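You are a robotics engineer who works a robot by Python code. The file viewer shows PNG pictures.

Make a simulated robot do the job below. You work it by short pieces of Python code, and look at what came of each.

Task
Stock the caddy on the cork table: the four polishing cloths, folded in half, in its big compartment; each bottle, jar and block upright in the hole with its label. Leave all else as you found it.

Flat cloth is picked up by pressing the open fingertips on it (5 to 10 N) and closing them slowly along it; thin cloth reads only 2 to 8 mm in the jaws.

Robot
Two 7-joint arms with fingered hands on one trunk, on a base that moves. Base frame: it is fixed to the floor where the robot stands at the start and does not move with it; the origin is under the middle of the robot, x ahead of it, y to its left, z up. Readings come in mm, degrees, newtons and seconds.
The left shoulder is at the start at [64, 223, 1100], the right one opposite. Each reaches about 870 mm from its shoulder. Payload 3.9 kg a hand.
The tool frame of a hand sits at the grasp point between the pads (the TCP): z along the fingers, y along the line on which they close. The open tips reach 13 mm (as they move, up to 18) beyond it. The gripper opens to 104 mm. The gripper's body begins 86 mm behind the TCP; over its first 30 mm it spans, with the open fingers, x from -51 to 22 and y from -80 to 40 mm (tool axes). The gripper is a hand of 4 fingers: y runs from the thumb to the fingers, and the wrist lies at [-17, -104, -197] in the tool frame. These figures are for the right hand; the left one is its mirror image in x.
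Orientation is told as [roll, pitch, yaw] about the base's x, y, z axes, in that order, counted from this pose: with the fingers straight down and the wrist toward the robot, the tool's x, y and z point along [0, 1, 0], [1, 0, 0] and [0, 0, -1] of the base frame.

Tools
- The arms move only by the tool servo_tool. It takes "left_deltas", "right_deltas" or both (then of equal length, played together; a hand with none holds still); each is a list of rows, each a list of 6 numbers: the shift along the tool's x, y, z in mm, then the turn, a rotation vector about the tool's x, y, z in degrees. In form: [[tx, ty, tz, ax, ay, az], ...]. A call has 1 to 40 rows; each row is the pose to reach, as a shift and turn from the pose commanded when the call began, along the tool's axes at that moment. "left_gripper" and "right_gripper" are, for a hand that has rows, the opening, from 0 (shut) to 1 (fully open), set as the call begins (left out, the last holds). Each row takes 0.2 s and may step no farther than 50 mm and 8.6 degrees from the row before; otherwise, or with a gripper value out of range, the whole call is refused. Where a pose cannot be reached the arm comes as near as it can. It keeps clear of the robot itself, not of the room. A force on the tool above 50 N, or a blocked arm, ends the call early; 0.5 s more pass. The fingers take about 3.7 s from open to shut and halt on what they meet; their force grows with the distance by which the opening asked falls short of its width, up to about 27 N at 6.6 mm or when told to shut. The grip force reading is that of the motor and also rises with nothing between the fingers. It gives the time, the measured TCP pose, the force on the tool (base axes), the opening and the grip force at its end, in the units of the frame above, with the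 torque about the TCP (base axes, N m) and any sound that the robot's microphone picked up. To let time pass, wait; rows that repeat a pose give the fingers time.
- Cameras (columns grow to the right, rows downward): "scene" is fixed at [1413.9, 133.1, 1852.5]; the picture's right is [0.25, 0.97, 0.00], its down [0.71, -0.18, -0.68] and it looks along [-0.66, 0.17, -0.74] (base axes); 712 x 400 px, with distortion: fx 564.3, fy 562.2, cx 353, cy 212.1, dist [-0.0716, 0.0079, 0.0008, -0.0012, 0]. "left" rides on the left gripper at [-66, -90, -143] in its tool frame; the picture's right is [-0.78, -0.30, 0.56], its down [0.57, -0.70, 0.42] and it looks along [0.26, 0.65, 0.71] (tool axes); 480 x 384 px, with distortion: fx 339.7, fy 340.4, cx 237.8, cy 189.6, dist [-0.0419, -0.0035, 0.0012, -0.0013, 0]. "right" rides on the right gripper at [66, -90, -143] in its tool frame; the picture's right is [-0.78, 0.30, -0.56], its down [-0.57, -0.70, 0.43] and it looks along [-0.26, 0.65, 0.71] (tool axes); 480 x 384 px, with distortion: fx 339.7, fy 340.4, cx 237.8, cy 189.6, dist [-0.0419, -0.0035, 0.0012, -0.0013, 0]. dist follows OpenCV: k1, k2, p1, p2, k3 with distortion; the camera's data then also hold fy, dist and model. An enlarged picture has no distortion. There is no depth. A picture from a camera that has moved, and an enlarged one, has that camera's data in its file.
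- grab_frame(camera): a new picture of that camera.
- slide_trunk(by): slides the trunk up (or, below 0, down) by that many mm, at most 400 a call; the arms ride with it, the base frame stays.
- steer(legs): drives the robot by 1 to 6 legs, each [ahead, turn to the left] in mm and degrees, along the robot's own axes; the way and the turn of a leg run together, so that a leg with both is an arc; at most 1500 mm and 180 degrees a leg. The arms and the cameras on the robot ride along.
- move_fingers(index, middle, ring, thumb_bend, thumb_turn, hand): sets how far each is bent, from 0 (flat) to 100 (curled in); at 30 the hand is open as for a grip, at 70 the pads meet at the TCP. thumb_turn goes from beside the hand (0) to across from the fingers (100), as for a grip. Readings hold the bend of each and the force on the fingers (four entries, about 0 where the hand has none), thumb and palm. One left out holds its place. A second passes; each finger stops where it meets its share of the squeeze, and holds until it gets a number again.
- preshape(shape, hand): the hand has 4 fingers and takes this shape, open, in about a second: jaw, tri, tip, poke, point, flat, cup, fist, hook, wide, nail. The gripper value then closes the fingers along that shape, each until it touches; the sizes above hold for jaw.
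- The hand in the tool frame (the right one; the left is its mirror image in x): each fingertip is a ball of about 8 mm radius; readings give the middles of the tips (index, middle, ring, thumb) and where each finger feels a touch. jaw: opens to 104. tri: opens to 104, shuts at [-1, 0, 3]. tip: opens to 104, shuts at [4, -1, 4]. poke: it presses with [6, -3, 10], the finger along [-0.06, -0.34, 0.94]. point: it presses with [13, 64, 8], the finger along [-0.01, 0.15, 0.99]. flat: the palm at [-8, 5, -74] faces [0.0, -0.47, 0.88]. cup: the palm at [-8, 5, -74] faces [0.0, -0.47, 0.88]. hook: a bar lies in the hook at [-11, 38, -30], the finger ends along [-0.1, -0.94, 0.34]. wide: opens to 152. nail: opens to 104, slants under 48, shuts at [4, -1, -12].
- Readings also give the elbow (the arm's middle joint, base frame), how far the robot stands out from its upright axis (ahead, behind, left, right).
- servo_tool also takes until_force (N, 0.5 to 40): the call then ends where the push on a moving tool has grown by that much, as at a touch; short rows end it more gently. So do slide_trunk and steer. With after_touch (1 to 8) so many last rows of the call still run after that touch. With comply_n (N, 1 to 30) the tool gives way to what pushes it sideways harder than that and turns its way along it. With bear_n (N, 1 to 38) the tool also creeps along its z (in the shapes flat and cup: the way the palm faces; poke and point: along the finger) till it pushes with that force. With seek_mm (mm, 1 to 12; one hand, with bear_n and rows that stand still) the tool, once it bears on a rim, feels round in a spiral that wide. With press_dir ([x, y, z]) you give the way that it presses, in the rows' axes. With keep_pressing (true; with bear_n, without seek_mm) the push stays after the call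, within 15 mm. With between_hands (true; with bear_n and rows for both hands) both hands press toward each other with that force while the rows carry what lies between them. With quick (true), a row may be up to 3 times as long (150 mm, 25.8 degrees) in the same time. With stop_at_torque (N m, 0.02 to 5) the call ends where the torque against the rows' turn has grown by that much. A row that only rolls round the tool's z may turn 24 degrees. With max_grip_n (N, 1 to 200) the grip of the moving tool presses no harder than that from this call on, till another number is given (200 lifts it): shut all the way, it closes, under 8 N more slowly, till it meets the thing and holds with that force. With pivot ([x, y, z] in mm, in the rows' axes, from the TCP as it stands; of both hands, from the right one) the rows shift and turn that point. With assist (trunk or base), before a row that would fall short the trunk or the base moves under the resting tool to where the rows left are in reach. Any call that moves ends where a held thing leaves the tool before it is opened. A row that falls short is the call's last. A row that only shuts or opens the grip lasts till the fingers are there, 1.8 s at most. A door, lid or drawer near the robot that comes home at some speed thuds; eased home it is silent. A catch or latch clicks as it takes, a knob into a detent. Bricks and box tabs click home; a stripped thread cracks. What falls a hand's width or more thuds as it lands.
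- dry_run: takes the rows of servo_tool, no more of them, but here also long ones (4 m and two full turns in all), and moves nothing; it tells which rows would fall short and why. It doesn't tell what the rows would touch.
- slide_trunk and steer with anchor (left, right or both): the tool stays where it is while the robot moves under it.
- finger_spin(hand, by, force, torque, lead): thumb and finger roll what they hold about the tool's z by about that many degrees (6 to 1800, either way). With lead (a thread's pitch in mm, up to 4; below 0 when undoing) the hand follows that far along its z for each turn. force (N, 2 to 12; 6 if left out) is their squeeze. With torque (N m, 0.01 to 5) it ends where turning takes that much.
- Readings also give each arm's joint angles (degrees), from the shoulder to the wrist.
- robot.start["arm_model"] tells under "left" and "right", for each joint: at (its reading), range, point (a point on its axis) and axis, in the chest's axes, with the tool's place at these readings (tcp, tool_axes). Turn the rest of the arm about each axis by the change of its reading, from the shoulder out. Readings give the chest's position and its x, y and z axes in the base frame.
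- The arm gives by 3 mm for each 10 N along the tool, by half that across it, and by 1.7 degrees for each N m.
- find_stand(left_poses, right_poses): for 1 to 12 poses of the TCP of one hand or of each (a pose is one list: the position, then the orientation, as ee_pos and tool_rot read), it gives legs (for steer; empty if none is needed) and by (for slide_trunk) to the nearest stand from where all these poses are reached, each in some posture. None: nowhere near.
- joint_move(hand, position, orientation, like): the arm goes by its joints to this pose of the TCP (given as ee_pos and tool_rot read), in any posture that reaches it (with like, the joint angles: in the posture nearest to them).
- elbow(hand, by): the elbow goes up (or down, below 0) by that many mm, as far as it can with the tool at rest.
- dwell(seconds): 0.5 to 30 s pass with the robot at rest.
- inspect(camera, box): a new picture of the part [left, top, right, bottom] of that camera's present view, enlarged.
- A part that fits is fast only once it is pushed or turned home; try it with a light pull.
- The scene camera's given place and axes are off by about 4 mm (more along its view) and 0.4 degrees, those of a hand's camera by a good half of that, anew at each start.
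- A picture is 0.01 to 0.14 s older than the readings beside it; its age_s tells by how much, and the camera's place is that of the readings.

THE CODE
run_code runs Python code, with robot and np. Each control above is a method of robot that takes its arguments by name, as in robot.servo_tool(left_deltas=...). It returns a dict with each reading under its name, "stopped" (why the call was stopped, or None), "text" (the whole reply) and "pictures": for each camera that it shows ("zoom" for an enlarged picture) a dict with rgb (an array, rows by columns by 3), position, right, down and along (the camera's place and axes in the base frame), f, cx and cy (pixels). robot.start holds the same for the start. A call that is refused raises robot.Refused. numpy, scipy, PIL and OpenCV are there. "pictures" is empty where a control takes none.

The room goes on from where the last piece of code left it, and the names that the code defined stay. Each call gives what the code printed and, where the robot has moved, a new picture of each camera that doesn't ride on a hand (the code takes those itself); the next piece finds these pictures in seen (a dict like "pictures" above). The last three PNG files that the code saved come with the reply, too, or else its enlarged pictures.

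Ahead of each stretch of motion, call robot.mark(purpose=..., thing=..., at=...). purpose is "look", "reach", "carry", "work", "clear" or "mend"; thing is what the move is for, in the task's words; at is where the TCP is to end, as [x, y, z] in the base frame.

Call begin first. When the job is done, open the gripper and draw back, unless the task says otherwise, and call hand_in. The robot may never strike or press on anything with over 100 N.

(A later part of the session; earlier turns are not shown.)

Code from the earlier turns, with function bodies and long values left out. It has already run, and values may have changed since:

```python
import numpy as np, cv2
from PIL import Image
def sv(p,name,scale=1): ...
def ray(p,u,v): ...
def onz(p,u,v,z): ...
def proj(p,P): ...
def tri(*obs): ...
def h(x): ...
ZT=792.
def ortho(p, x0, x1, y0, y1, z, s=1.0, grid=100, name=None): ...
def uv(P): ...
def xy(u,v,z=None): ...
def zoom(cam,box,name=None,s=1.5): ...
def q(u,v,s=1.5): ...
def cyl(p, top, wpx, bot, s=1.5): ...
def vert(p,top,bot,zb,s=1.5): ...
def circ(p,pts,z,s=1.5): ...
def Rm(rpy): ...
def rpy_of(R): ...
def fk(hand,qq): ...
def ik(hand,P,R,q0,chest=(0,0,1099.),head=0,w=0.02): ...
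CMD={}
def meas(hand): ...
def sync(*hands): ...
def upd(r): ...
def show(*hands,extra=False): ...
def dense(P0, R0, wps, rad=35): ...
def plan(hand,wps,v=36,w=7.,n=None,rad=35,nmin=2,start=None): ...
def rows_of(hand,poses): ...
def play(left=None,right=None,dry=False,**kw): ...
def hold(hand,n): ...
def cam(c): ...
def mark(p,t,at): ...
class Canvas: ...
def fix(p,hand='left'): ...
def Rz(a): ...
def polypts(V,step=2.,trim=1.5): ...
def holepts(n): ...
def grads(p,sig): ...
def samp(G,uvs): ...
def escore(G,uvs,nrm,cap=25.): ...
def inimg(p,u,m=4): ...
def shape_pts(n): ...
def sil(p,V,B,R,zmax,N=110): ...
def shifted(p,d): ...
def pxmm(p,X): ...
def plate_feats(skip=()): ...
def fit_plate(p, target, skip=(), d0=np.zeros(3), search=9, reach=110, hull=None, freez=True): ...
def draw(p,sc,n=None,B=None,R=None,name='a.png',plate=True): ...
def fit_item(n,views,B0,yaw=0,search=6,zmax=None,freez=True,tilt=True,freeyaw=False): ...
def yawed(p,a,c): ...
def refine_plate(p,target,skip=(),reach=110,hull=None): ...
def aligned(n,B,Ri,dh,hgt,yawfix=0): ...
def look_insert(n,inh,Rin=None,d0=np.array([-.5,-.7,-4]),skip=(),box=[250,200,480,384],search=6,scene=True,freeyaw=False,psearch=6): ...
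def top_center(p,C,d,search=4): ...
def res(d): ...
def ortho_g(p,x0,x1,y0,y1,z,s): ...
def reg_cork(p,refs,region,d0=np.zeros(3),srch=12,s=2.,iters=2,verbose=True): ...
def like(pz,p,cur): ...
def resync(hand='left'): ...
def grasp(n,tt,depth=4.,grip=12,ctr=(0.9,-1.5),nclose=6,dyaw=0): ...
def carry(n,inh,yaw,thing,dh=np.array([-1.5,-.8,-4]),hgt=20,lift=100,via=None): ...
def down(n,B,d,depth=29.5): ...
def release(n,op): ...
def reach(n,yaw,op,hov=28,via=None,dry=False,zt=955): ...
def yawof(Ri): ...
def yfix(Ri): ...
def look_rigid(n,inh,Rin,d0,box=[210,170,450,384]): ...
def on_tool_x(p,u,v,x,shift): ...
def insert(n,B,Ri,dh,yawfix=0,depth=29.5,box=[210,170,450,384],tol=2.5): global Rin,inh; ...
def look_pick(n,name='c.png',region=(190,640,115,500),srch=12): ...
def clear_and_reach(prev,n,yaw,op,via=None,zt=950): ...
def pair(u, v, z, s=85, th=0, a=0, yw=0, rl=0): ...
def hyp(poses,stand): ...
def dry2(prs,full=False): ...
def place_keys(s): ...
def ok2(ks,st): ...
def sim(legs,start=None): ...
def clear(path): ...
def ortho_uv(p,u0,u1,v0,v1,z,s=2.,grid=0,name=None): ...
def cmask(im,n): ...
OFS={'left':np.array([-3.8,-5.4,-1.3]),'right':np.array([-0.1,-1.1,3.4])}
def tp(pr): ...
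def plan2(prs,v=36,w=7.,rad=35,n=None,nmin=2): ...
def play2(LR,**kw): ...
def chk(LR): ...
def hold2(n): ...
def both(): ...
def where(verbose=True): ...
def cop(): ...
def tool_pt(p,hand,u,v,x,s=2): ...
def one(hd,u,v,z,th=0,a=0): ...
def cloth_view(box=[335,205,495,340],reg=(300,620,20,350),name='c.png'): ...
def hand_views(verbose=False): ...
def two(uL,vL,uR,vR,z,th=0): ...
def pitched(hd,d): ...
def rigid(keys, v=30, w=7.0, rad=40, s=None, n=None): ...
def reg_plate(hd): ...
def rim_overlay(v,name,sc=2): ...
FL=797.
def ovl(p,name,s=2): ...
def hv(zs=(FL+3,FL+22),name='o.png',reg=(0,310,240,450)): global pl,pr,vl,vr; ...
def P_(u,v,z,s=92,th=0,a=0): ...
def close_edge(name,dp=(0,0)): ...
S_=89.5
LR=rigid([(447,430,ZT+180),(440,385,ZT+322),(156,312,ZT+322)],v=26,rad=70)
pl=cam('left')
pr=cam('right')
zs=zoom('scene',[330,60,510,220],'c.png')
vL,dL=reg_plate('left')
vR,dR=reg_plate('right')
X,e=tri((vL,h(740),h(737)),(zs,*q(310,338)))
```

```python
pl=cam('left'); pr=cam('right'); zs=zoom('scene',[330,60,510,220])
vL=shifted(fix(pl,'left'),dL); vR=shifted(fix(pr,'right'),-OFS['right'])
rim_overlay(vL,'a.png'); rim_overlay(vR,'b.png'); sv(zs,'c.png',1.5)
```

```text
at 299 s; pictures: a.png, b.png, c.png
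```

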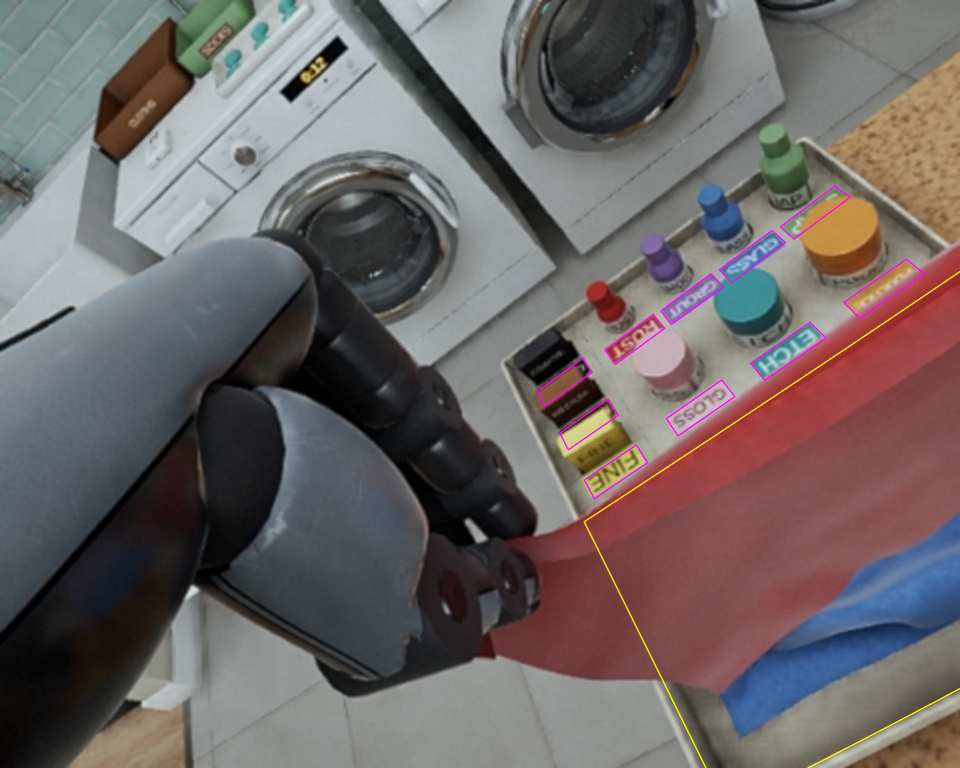

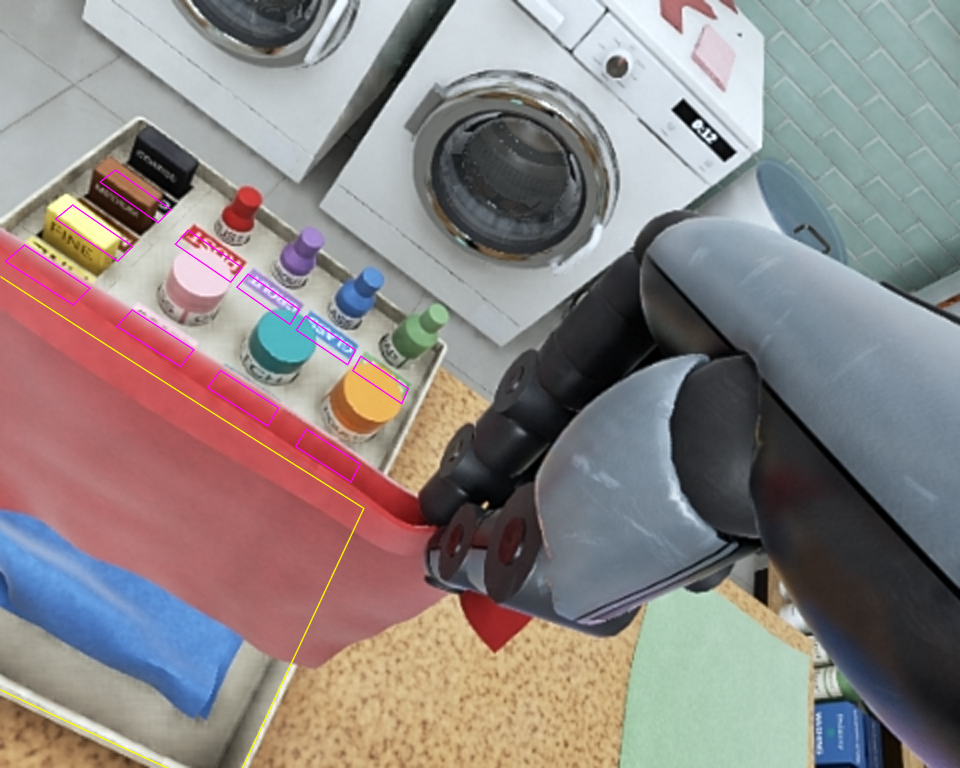

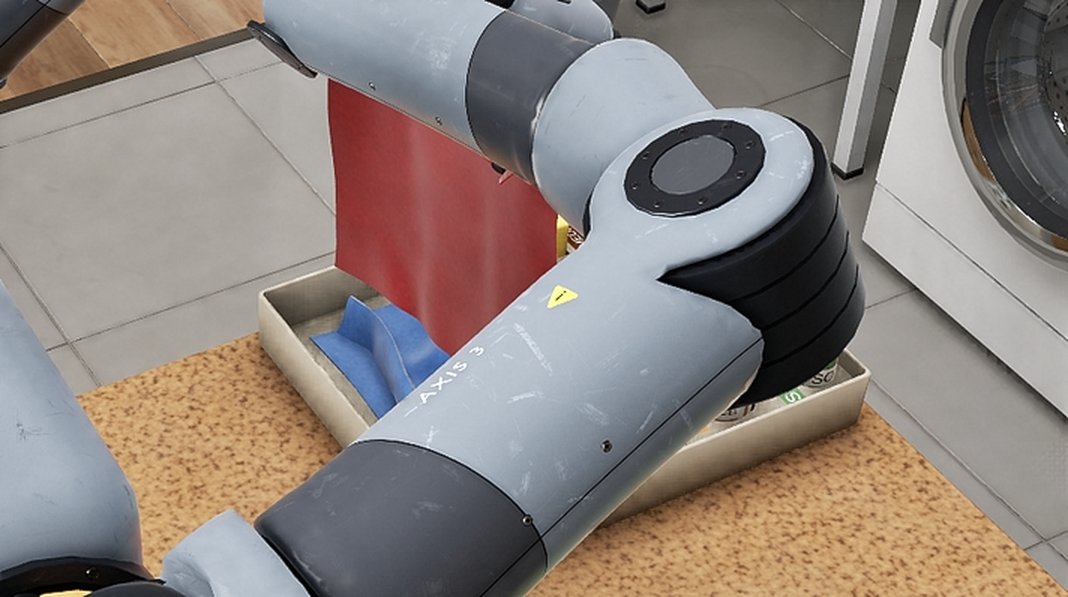

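```python
OFS['left']=np.array([-3.0,-2.8,0.]); OFS['right']=np.array([3.0,3.0,3.5])
def skew(keys,v=15,w=5,rad=14,s=None,n=None):
    # keys: (u,v,z,th,dz,dv): dz,dv = right minus left; the hands' distance is kept
    s=s or S_; prs=[]
    for u_,v_,z_,th,dz,dv in keys:
        du=np.sqrt((2*s)**2-dz**2-dv**2)/2
        prs.append([one('left',u_-du,v_-dv/2,z_-dz/2,th),one('right',u_+du,v_+dv/2,z_+dz/2,th)])
    return plan2(prs,v=v,w=w,rad=rad,n=n)
print([ (uv(CMD[hd][0]-OFS[hd]),(CMD[hd][0]-OFS[hd])[2]) for hd in ('left','right')])
LR=skew([(152,308,1085,0,-14,-2),(152,306,1046,0,-13,-4)],v=13); assert chk(LR)
play2(LR); both()
pl=cam('left'); pr=cam('right'); vL,dL=reg_plate('left'); vR,dR=reg_plate('right'); rim_overlay(vL,'a.png'); rim_overlay(vR,'b.png'); zs=zoom('scene',[330,60,510,220],'c.png')
```

```text
[(array([ 64.9, 311.3]), np.float64(1114.8729396882684)), (array([244.1, 307. ]), np.float64(1113.9987786967322))]
t 301.6 stopped: None
  left [268.6, 477.2, 1052.3] [0.3, 0.2, 103.0] F [2.3, 0.8, -0.1] gap 0.0 grip 27.2 | cmd [ 268.8  475.6 1052.5] [  0.    0.  103.3]
    tips [[-6.8, -1.2, 2.7], [10.9, -5.5, 1.4], [30.7, -5.7, -63.8], [0.2, -16.6, 1.9]] ff [0.0, 0.0, 0.0, 0.1, 0.1, 0.1] 
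    q [5.1, 47.4, 13.6, 126.2, 45.6, -93.0, 19.4] elbow [304.1, 89.9, 1043.0]
  right [450.6, 520.7, 1040.6] [0.0, -0.1, 103.3] F [-2.4, -0.9, 0.2] gap 0.0 grip 27.2 | cmd [ 449.4  518.5 1043. ] [  0.    0.  103.3]
    tips [[6.8, -0.2, 3.0], [-11.8, -2.8, 2.2], [-29.8, -4.5, -63.6], [-2.0, -12.0, 5.0]] ff [0.0, 0.0, 0.1, 0.0, 0.0, 0.0] 
    q [104.9, 15.1, -91.4, 94.6, 64.8, -77.3, 106.6] elbow [832.9, 456.9, 1312.9]
left shift [3.1 3.7 0. ] [0.  0.5 0.6 0.9] 0.34
right shift [-2.4 -2.3 -6.6] [-0.   0.7 -0.6  1.1] 0.35
at 302 s; pictures: scene, a.png, b.png, c.png
```

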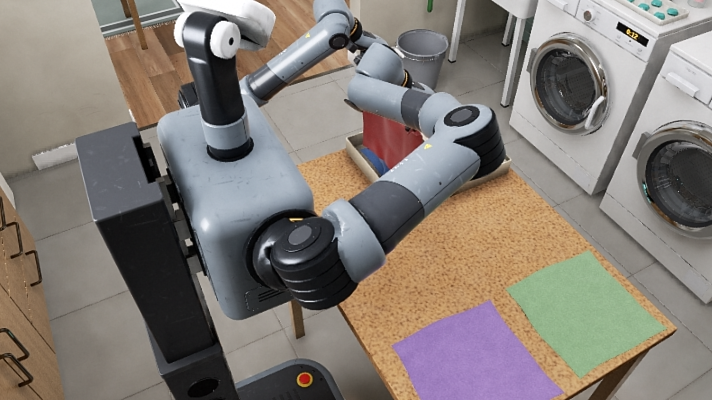

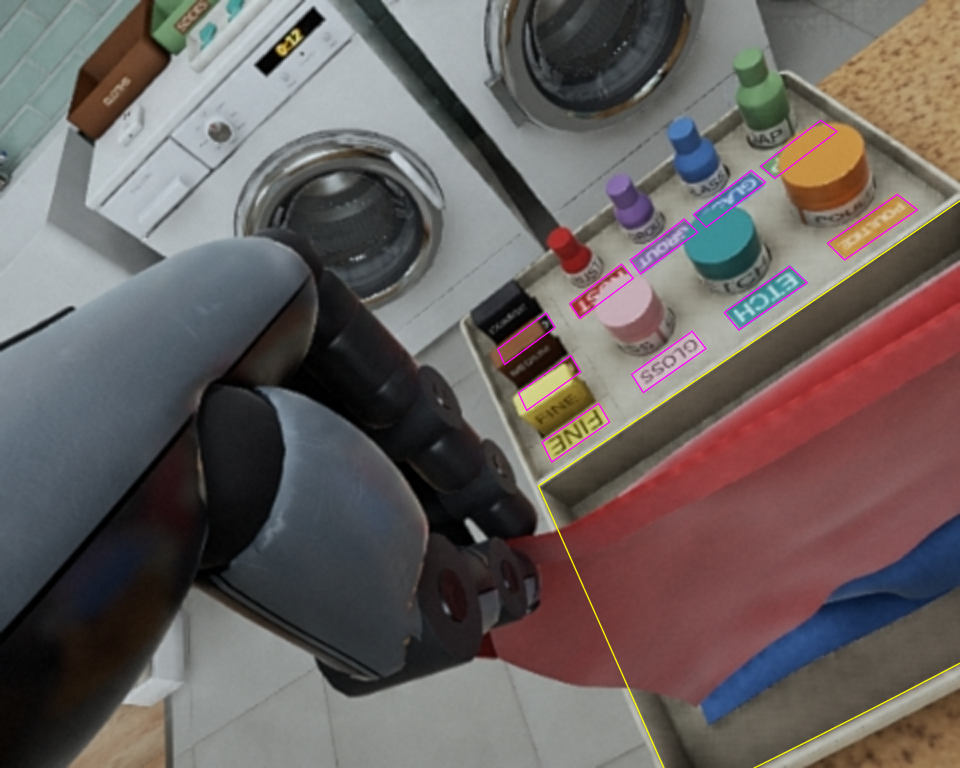

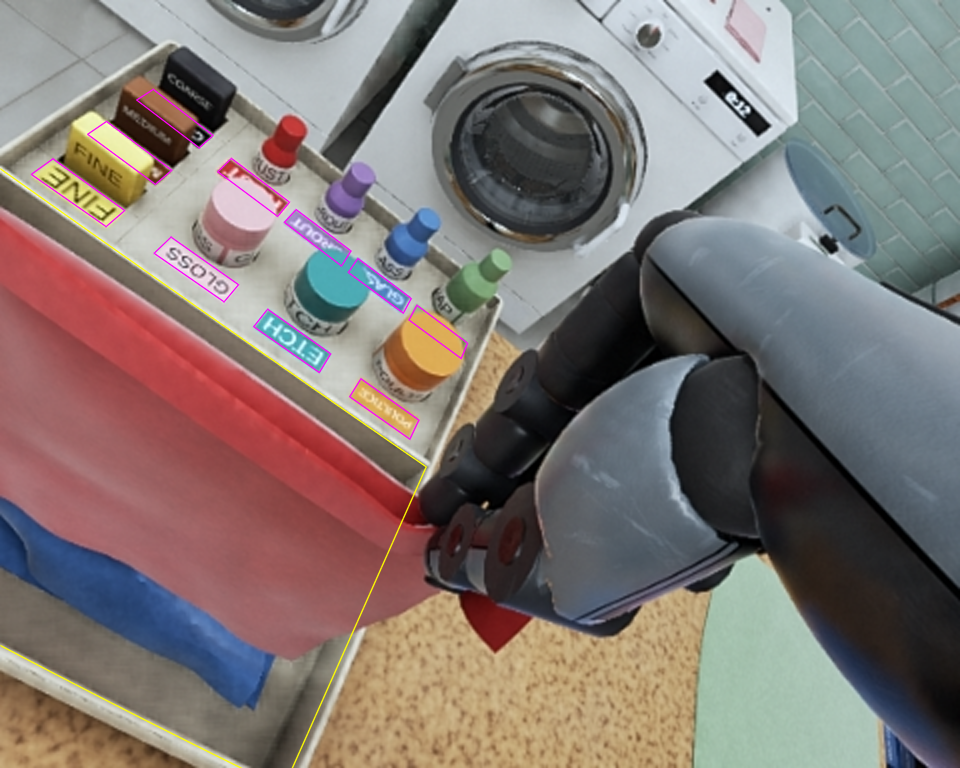

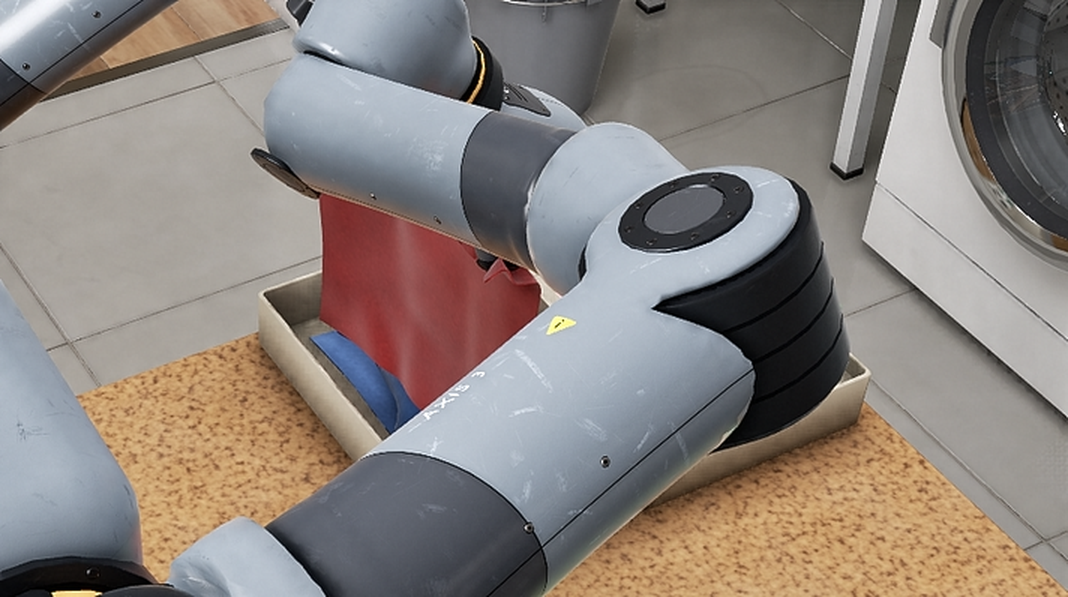

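```python
X,e=tri((vL,h(699),h(707)),(zs,*q(320,319))); print('left lower corner',uv(X),X[2],e)
for z in (805,815,825): print(z,'right corner',uv(onz(vR,h(293),h(660),z)))
for hd,d in (('left',dL),('right',dR)): print(hd,'TCP true',uv(meas(hd)[0]+d),meas(hd)[0][2]+d[2])
ims=[ortho_uv(v_,0,310,240,450,X[2],2,25) for v_ in (vL,vR)]
Image.fromarray(np.concatenate(ims,1)).save('o.png')
```

```text
left lower corner [ 35.8 290.9] 821.64168482665 [0.0, 0.0]
805 right corner [284.4 318. ]
815 right corner [281.6 315.3]
825 right corner [278.9 312.6]
left TCP true [ 63.2 310.5] 1052.304082312517
right TCP true [243.7 306.3] 1033.9649666762841
at 302 s; pictures: o.png
```

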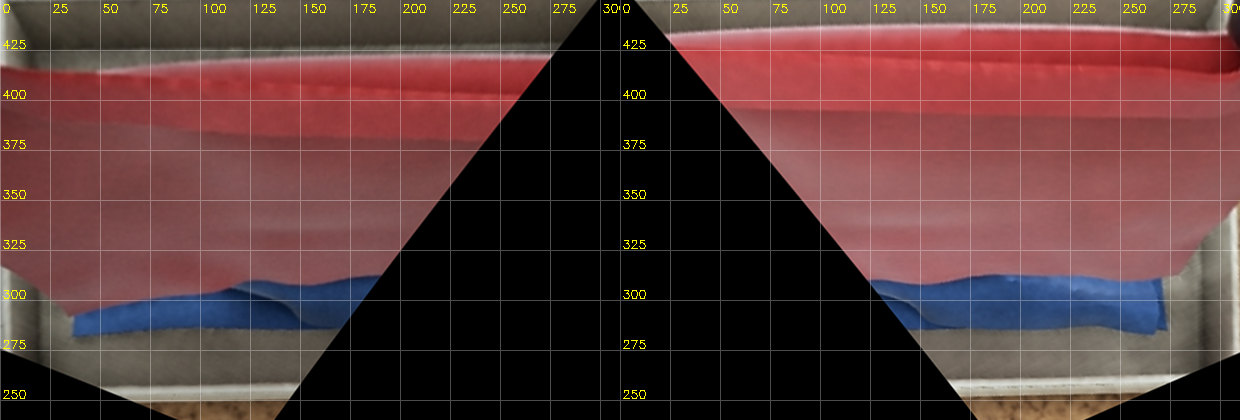

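```python
S_=89
LR=skew([(149,298,1037,0,-13,-5),(149,314,1017,0,-13,-4),(150,433,902,0,-13,0)],v=15,rad=14); assert chk(LR)
mark('work','red polishing cloth',tp(pair(152,336,FL+44,90))[0][0])
play2(LR); both()
hv(zs=(FL+8,)); zs=zoom('scene',[330,100,450,210],'c.png')
```

```text
t 305.8 stopped: None
  left [237.8, 598.4, 908.3] [0.3, 0.1, 103.0] F [0.8, 0.4, 0.2] gap 0.0 grip 26.4 | cmd [238.6 596.9 908.5] [  0.    0.  103.3]
    tips [[-6.8, -1.2, 2.7], [10.9, -5.5, 1.4], [30.7, -5.7, -63.8], [0.2, -16.6, 1.9]] ff [0.0, 0.0, 0.0, 0.1, 0.1, 0.0] 
    q [17.9, 40.3, -6.2, 92.6, 34.4, -68.9, 13.1] elbow [329.1, 161.0, 1030.0]
  right [419.4, 645.5, 895.8] [-0.2, 0.1, 103.3] F [-0.5, -0.6, 0.2] gap 0.0 grip 27.0 | cmd [417.3 643.5 899. ] [  0.    0.  103.3]
    tips [[6.8, -0.2, 3.0], [-11.8, -2.8, 2.2], [-29.8, -4.5, -63.6], [-2.0, -12.0, 5.0]] ff [0.0, 0.0, 0.1, 0.0, 0.0, 0.1] 
    q [87.5, -6.3, -100.4, 46.5, 59.9, -57.2, 87.5] elbow [771.2, 417.9, 1192.1]
at 306 s; pictures: scene, r.png, o.png, c.png
```

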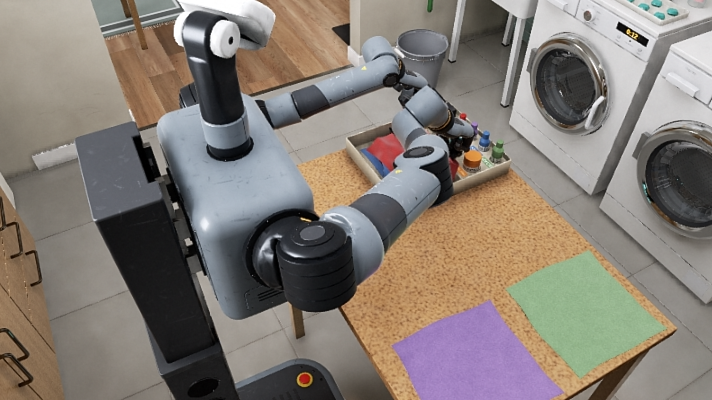

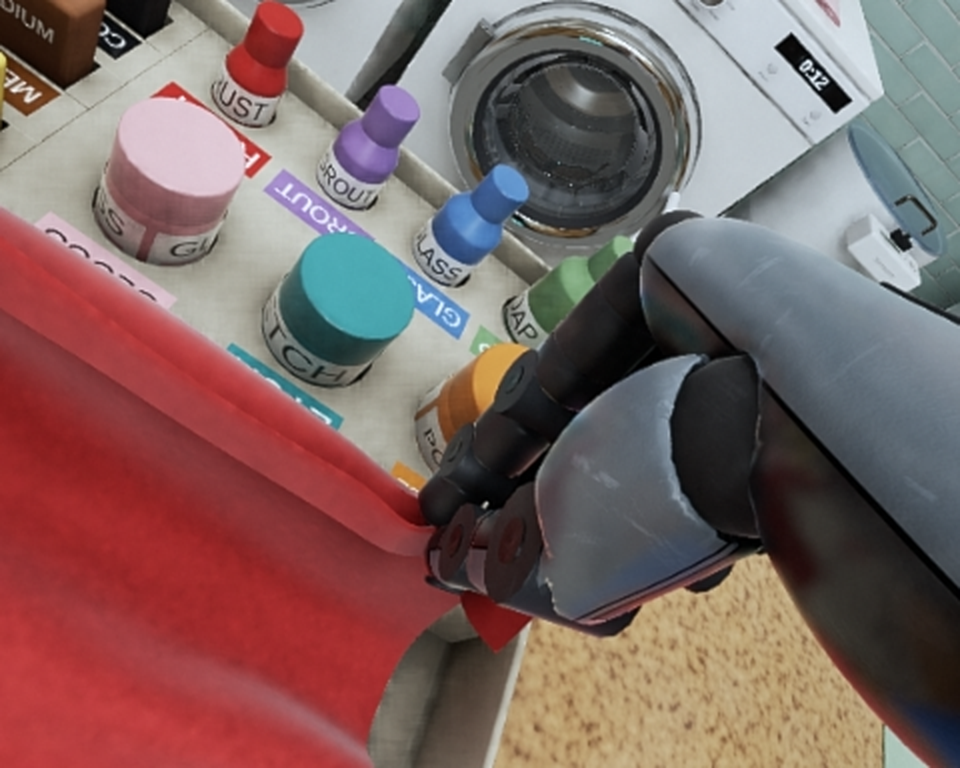

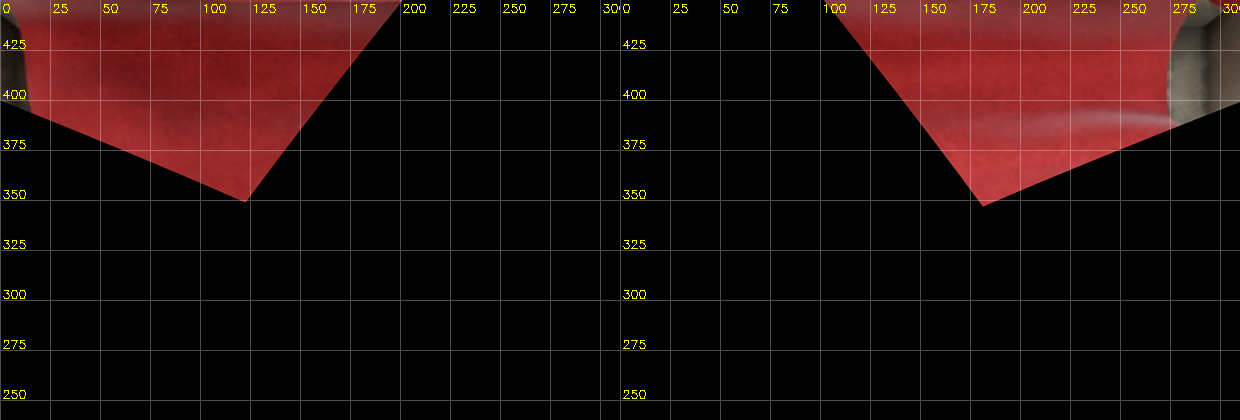

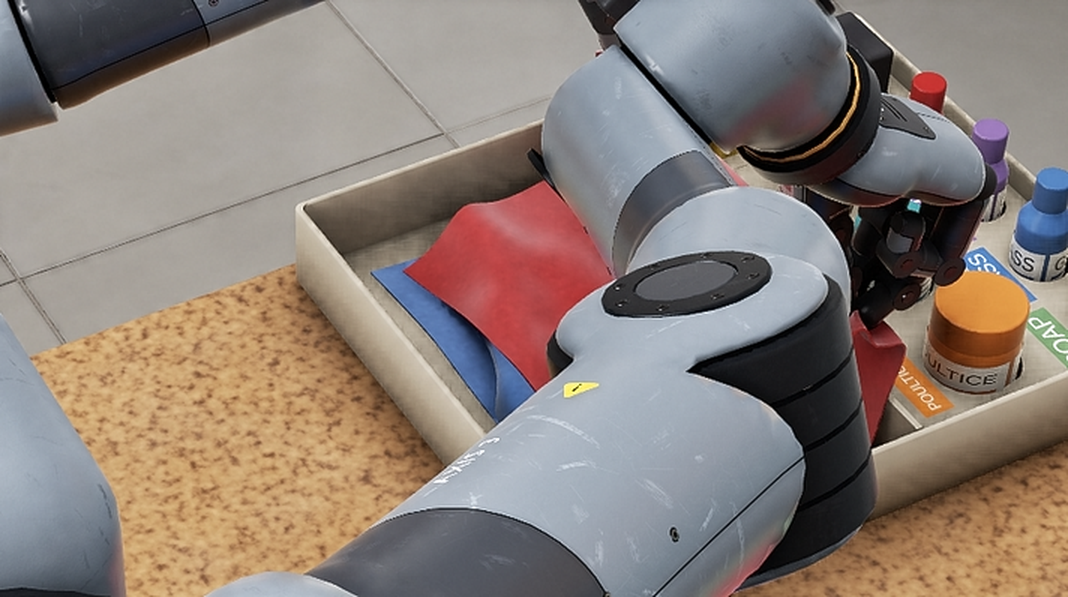

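```python
for z in (800,806,812): print(z,'left corner',uv(onz(zs,*q(403,272),z)),'edge',uv(onz(zs,*q(470,325),z)),uv(onz(zs,*q(500,352),z)),uv(onz(zs,*q(535,390),z)))
sv(pl,'l.png',2)
```

```text
800 left corner [ 37.2 300.7] edge [ 89.8 311.7] [114.8 315.3] [147.7 317. ]
806 left corner [ 43.2 297.4] edge [ 95.5 308.3] [120.4 311.8] [153.1 313.5]
812 left corner [ 49.3 294. ] edge [101.2 304.9] [126.  308.4] [158.5 310. ]
at 306 s; pictures: l.png
```

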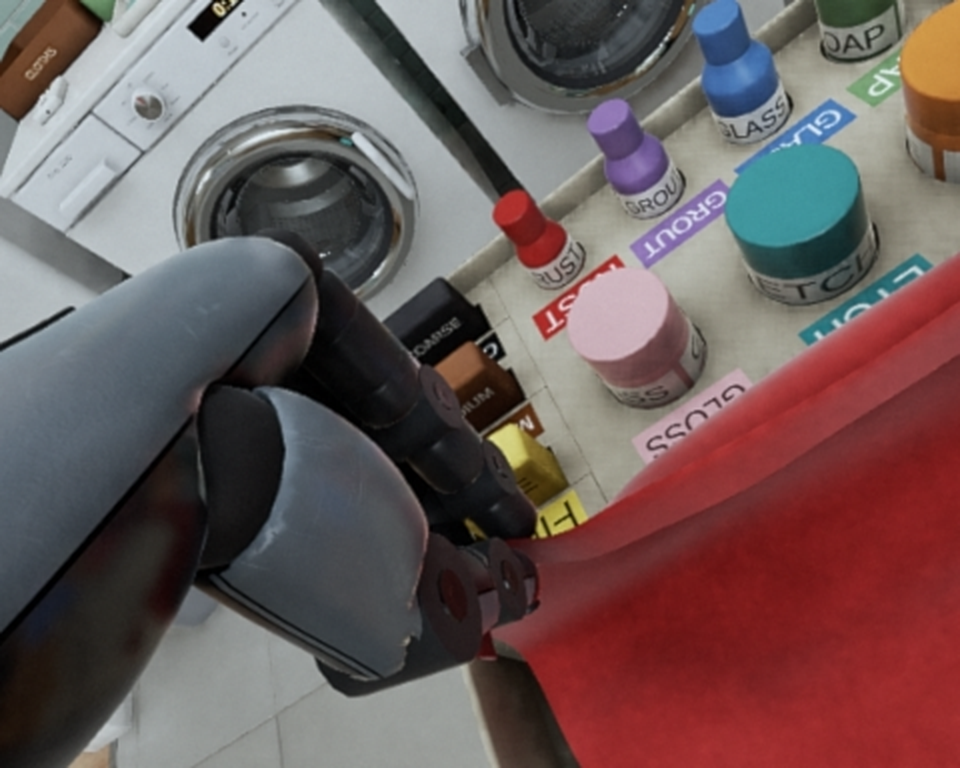

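```python
LR=skew([(151,404,896,-3,-15,8),(152,371,880,-12,-14,13),(152,345,860,-22,-9,19),(152,346,849,-22,-7,20)],v=12,rad=16); assert chk(LR)
play2(LR); both()
hv(zs=(FL+10,FL+30))
```

```text
t 309.1 stopped: None
  left [262.5, 504.8, 852.8] [0.1, 22.1, 103.2] F [0.1, 0.8, 0.7] gap 0.0 grip 26.7 | cmd [263.2 503.  852.5] [  0.   22.  103.3]
    tips [[-6.8, -1.2, 2.7], [10.9, -5.5, 1.4], [30.7, -5.7, -63.8], [0.2, -16.6, 1.9]] ff [0.1, 0.1, 0.0, 0.0, 0.1, 0.0] 
    q [13.6, 42.2, -8.5, 94.9, 40.4, -86.3, 14.5] elbow [325.0, 138.2, 1028.0]
  right [438.6, 570.9, 846.3] [-0.3, 22.2, 103.2] F [0.0, -0.7, 0.5] gap 0.0 grip 26.7 | cmd [436.6 568.9 849. ] [  0.   22.  103.3]
    tips [[6.8, -0.2, 3.0], [-11.2, -1.3, 2.3], [-29.8, -4.5, -63.6], [-1.7, -10.6, 3.2]] ff [0.0, 0.0, 0.0, 0.1, 0.1, 0.1] 
    q [82.0, -10.6, -91.2, 39.9, 75.3, -65.1, 71.2] elbow [762.1, 402.0, 1168.1]
at 309 s; pictures: scene, l.png, r.png, o.png
```

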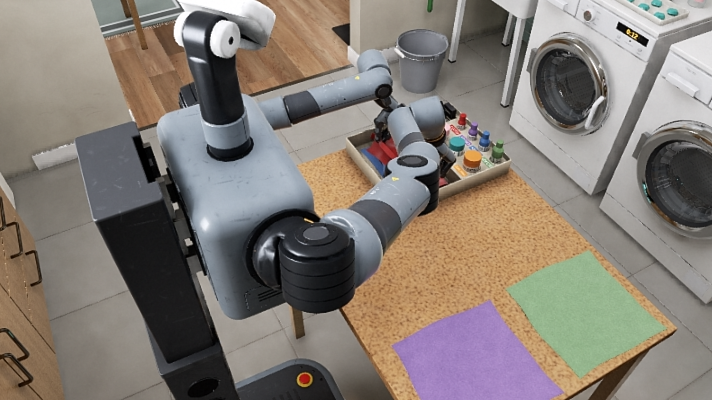

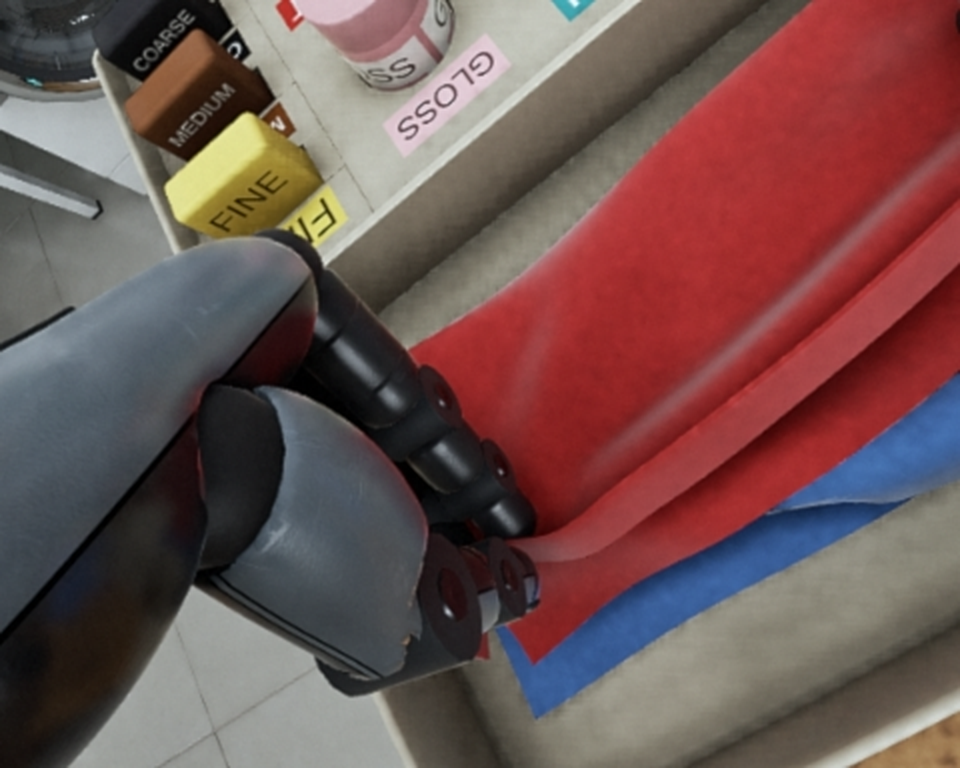

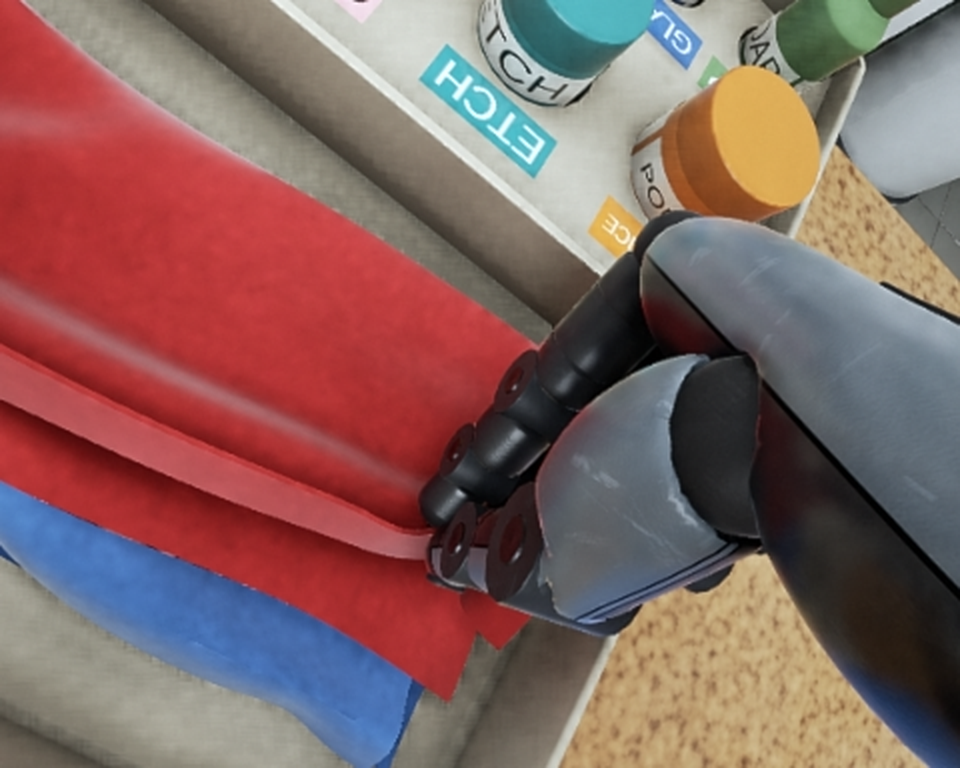

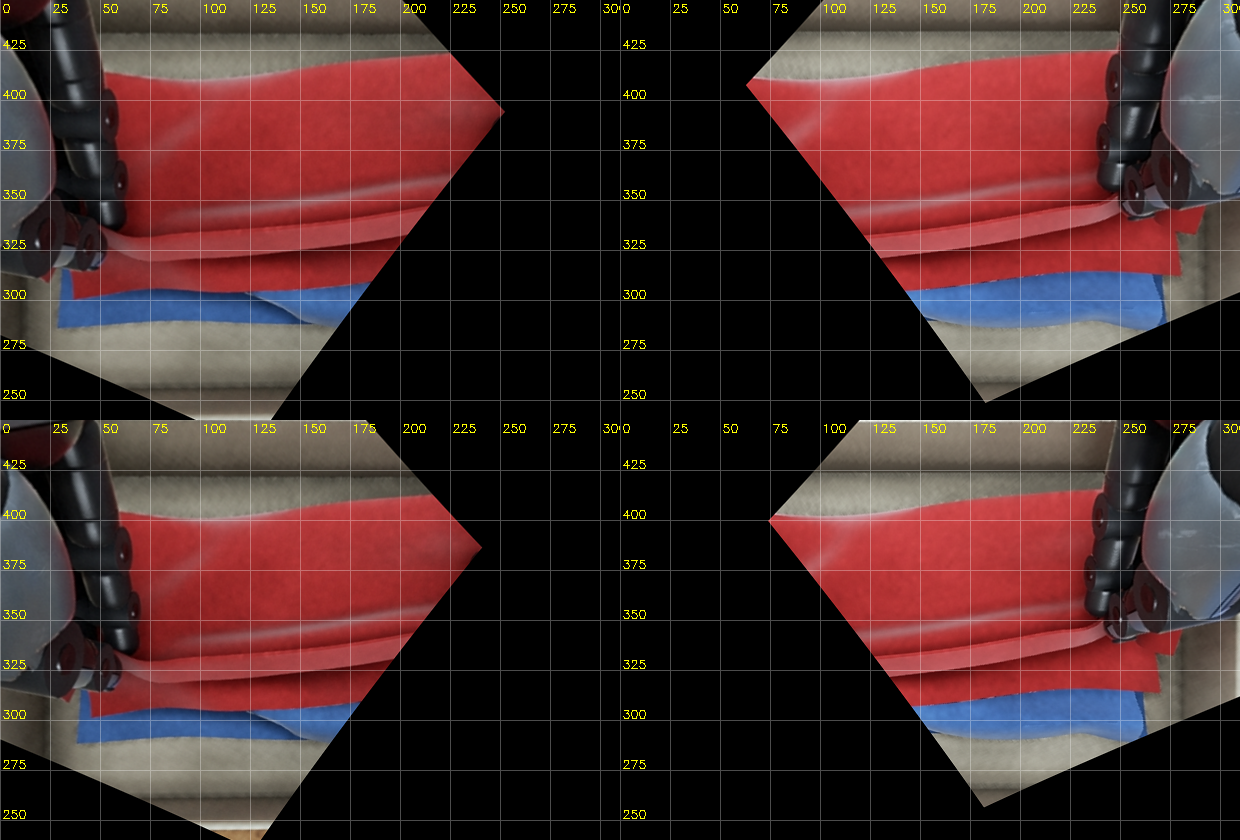

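```python
LR=skew([(152,334,853,-14,-6,18)],n=6)
mark('clear','red polishing cloth',tp(pair(155,325,FL+125,90,-2))[0][0])
r=play2(LR,g=0.33)
if r['stopped']:
    both()
else:
    LR=skew([(153,330,880,-10,-4,12),(156,325,FL+125,-2,0,0)],s=90,v=18,w=5); assert chk(LR)
    r=play2(LR); both()
hv(zs=(FL+10,FL+25))
```

```text
t 312.7 stopped: None
  left [267.3, 494.8, 922.1] [0.1, 2.1, 103.3] F [-0.1, 0.3, -0.1] gap 34.8 grip 0.1 | cmd [268.1 492.9 922. ] [  0.    2.  103.3]
    tips [[-9.1, 24.9, 4.3], [10.7, 24.8, 3.1], [30.0, -7.0, -54.0], [-0.5, -27.3, 2.5]] ff [0.0, 0.1, 0.1, 0.0, 0.1, 0.0] 
    q [-1.0, 42.0, 2.3, 116.5, 35.0, -76.5, 16.8] elbow [332.1, 67.0, 1016.2]
  right [450.4, 542.4, 923.0] [0.0, 2.0, 103.3] F [0.0, -0.4, -0.2] gap 33.8 grip 0.1 | cmd [449.2 540.1 925.5] [  0.    2.  103.3]
    tips [[9.1, 25.5, 4.6], [-11.6, 25.4, 4.5], [-29.3, -7.2, -54.6], [-0.4, -25.6, 3.3]] ff [0.1, 0.0, 0.0, 0.0, 0.0, 0.0] 
    q [91.5, 8.5, -97.8, 83.9, 54.1, -70.6, 106.1] elbow [824.1, 458.1, 1232.1]
at 313 s; pictures: scene, l.png, r.png, o.png
```

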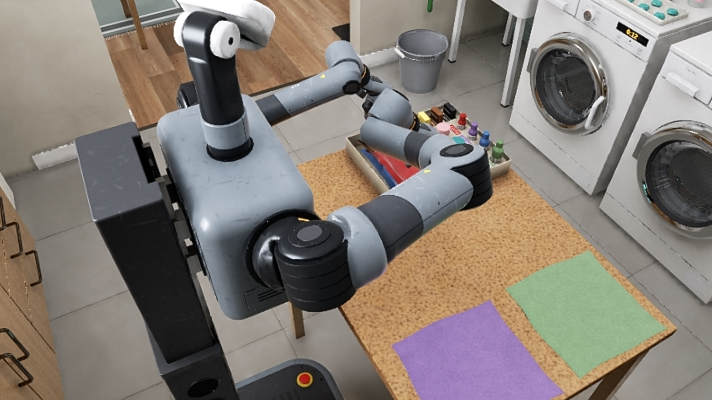

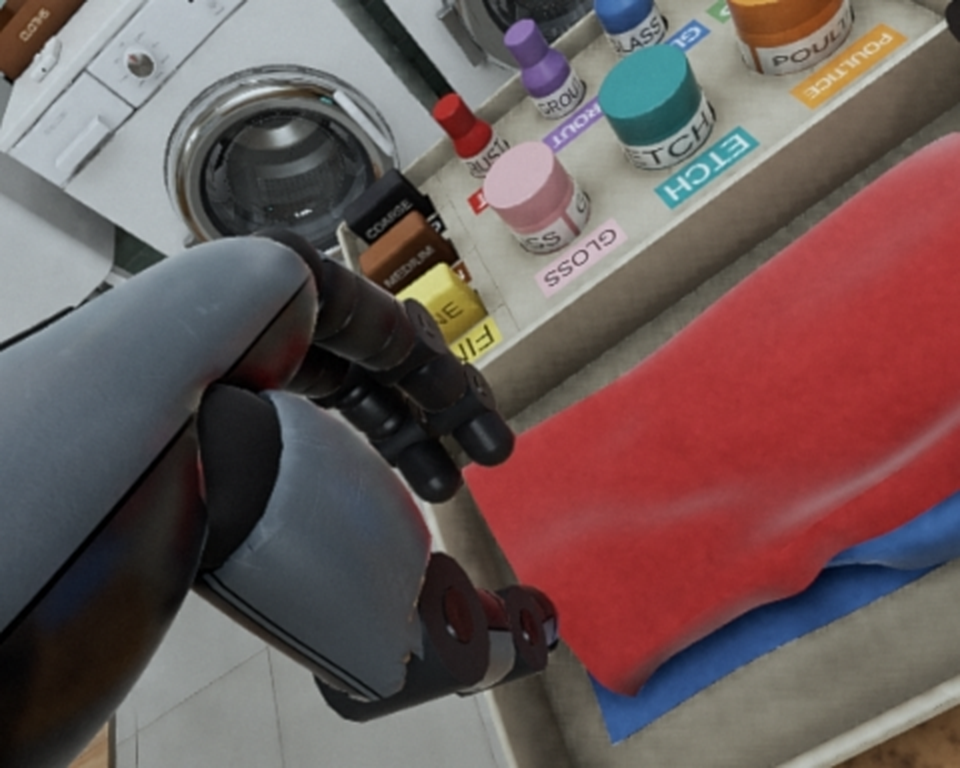

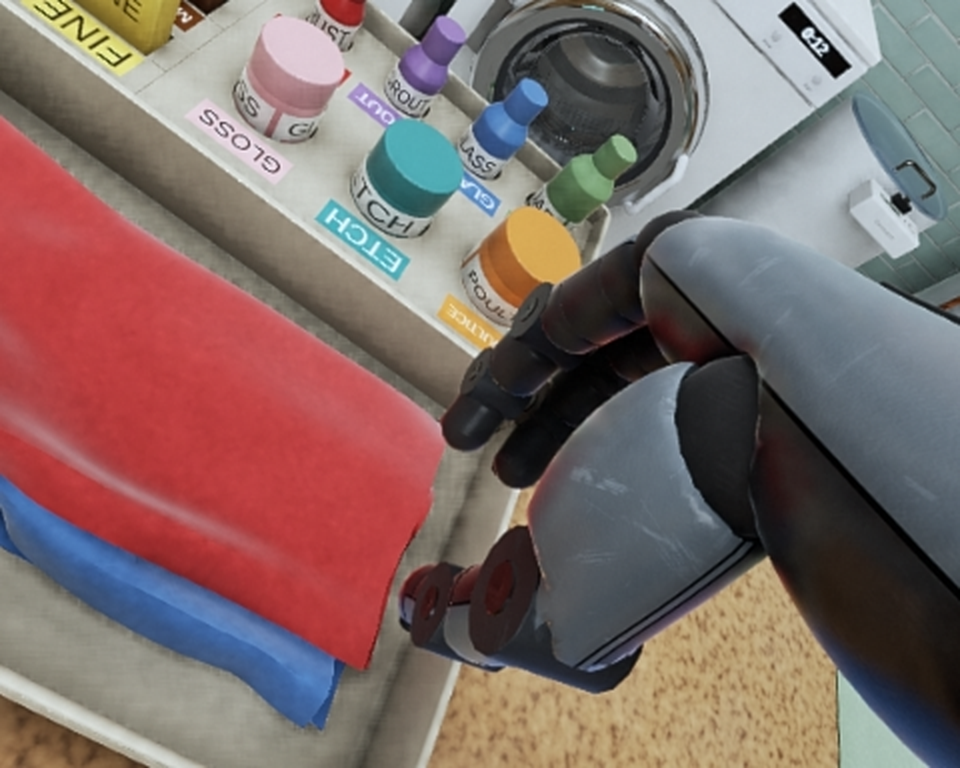

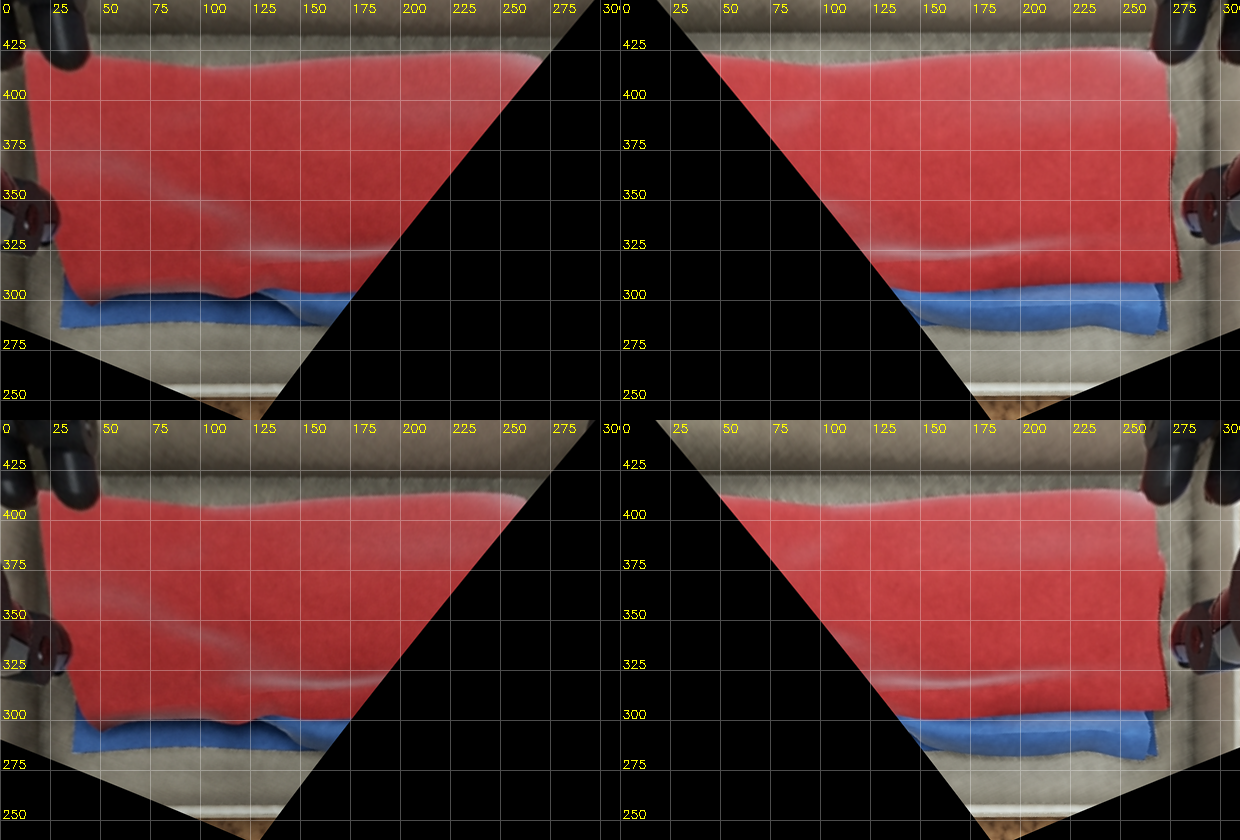

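```python
LR=plan2([tp(pair(400,352,ZT+140,91,-1)),tp(pair(690,380,ZT+115,92,0.4)),tp(pair(725,382,ZT+62,92,0.4))],v=40,rad=70); print(len(LR[0])); assert chk(LR)
mark('reach','green polishing cloth',tp(pair(725,382,ZT+14,92))[0][0])
r=play2(LR,g=0.52); both()
V=hand_views()
ims=[ortho_uv(V[hd],575,875,320,520,ZT+1,2,25) for hd in ('left','right')]
Image.fromarray(np.concatenate(ims,1)).save('o.png')
zs=zoom('scene',[335,110,455,220],'c.png')
```

```text
18
t 316.8 stopped: None
  left [807.4, 679.3, 852.6] [0.1, -0.1, 103.1] F [-0.2, 0.4, 0.2] gap 52.2 grip 0.1 | cmd [806.7 678.8 854. ] [  0.   -0.4 103.3]
    tips [[-10.9, 34.6, 3.7], [10.8, 35.7, 3.9], [30.0, -7.0, -54.0], [-0.6, -34.5, 3.4]] ff [0.0, 0.1, 0.0, 0.0, 0.0, 0.0] 
    q [58.1, -2.2, -71.5, 61.8, 17.2, -73.9, 81.7] elbow [554.0, 341.9, 1077.2]
  right [994.1, 727.9, 855.6] [-0.1, -0.2, 103.1] F [0.2, -0.2, -0.3] gap 53.1 grip 0.1 | cmd [991.8 726.9 857.5] [  0.   -0.4 103.3]
    tips [[9.9, 34.2, 3.6], [-10.7, 35.2, 3.9], [-29.3, -7.2, -54.6], [-0.4, -36.2, 3.5]] ff [0.0, 0.0, 0.0, 0.0, 0.0, 0.0] 
    q [73.1, 81.7, -114.0, 99.8, 29.6, -19.5, 84.8] elbow [1173.9, 388.0, 1264.0]
few matches 1
right told-scene [ 0.8 -5.   5.1] TCP uv [823.5 389.7] height 58.5
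at 317 s; pictures: scene, o.png, c.png
```

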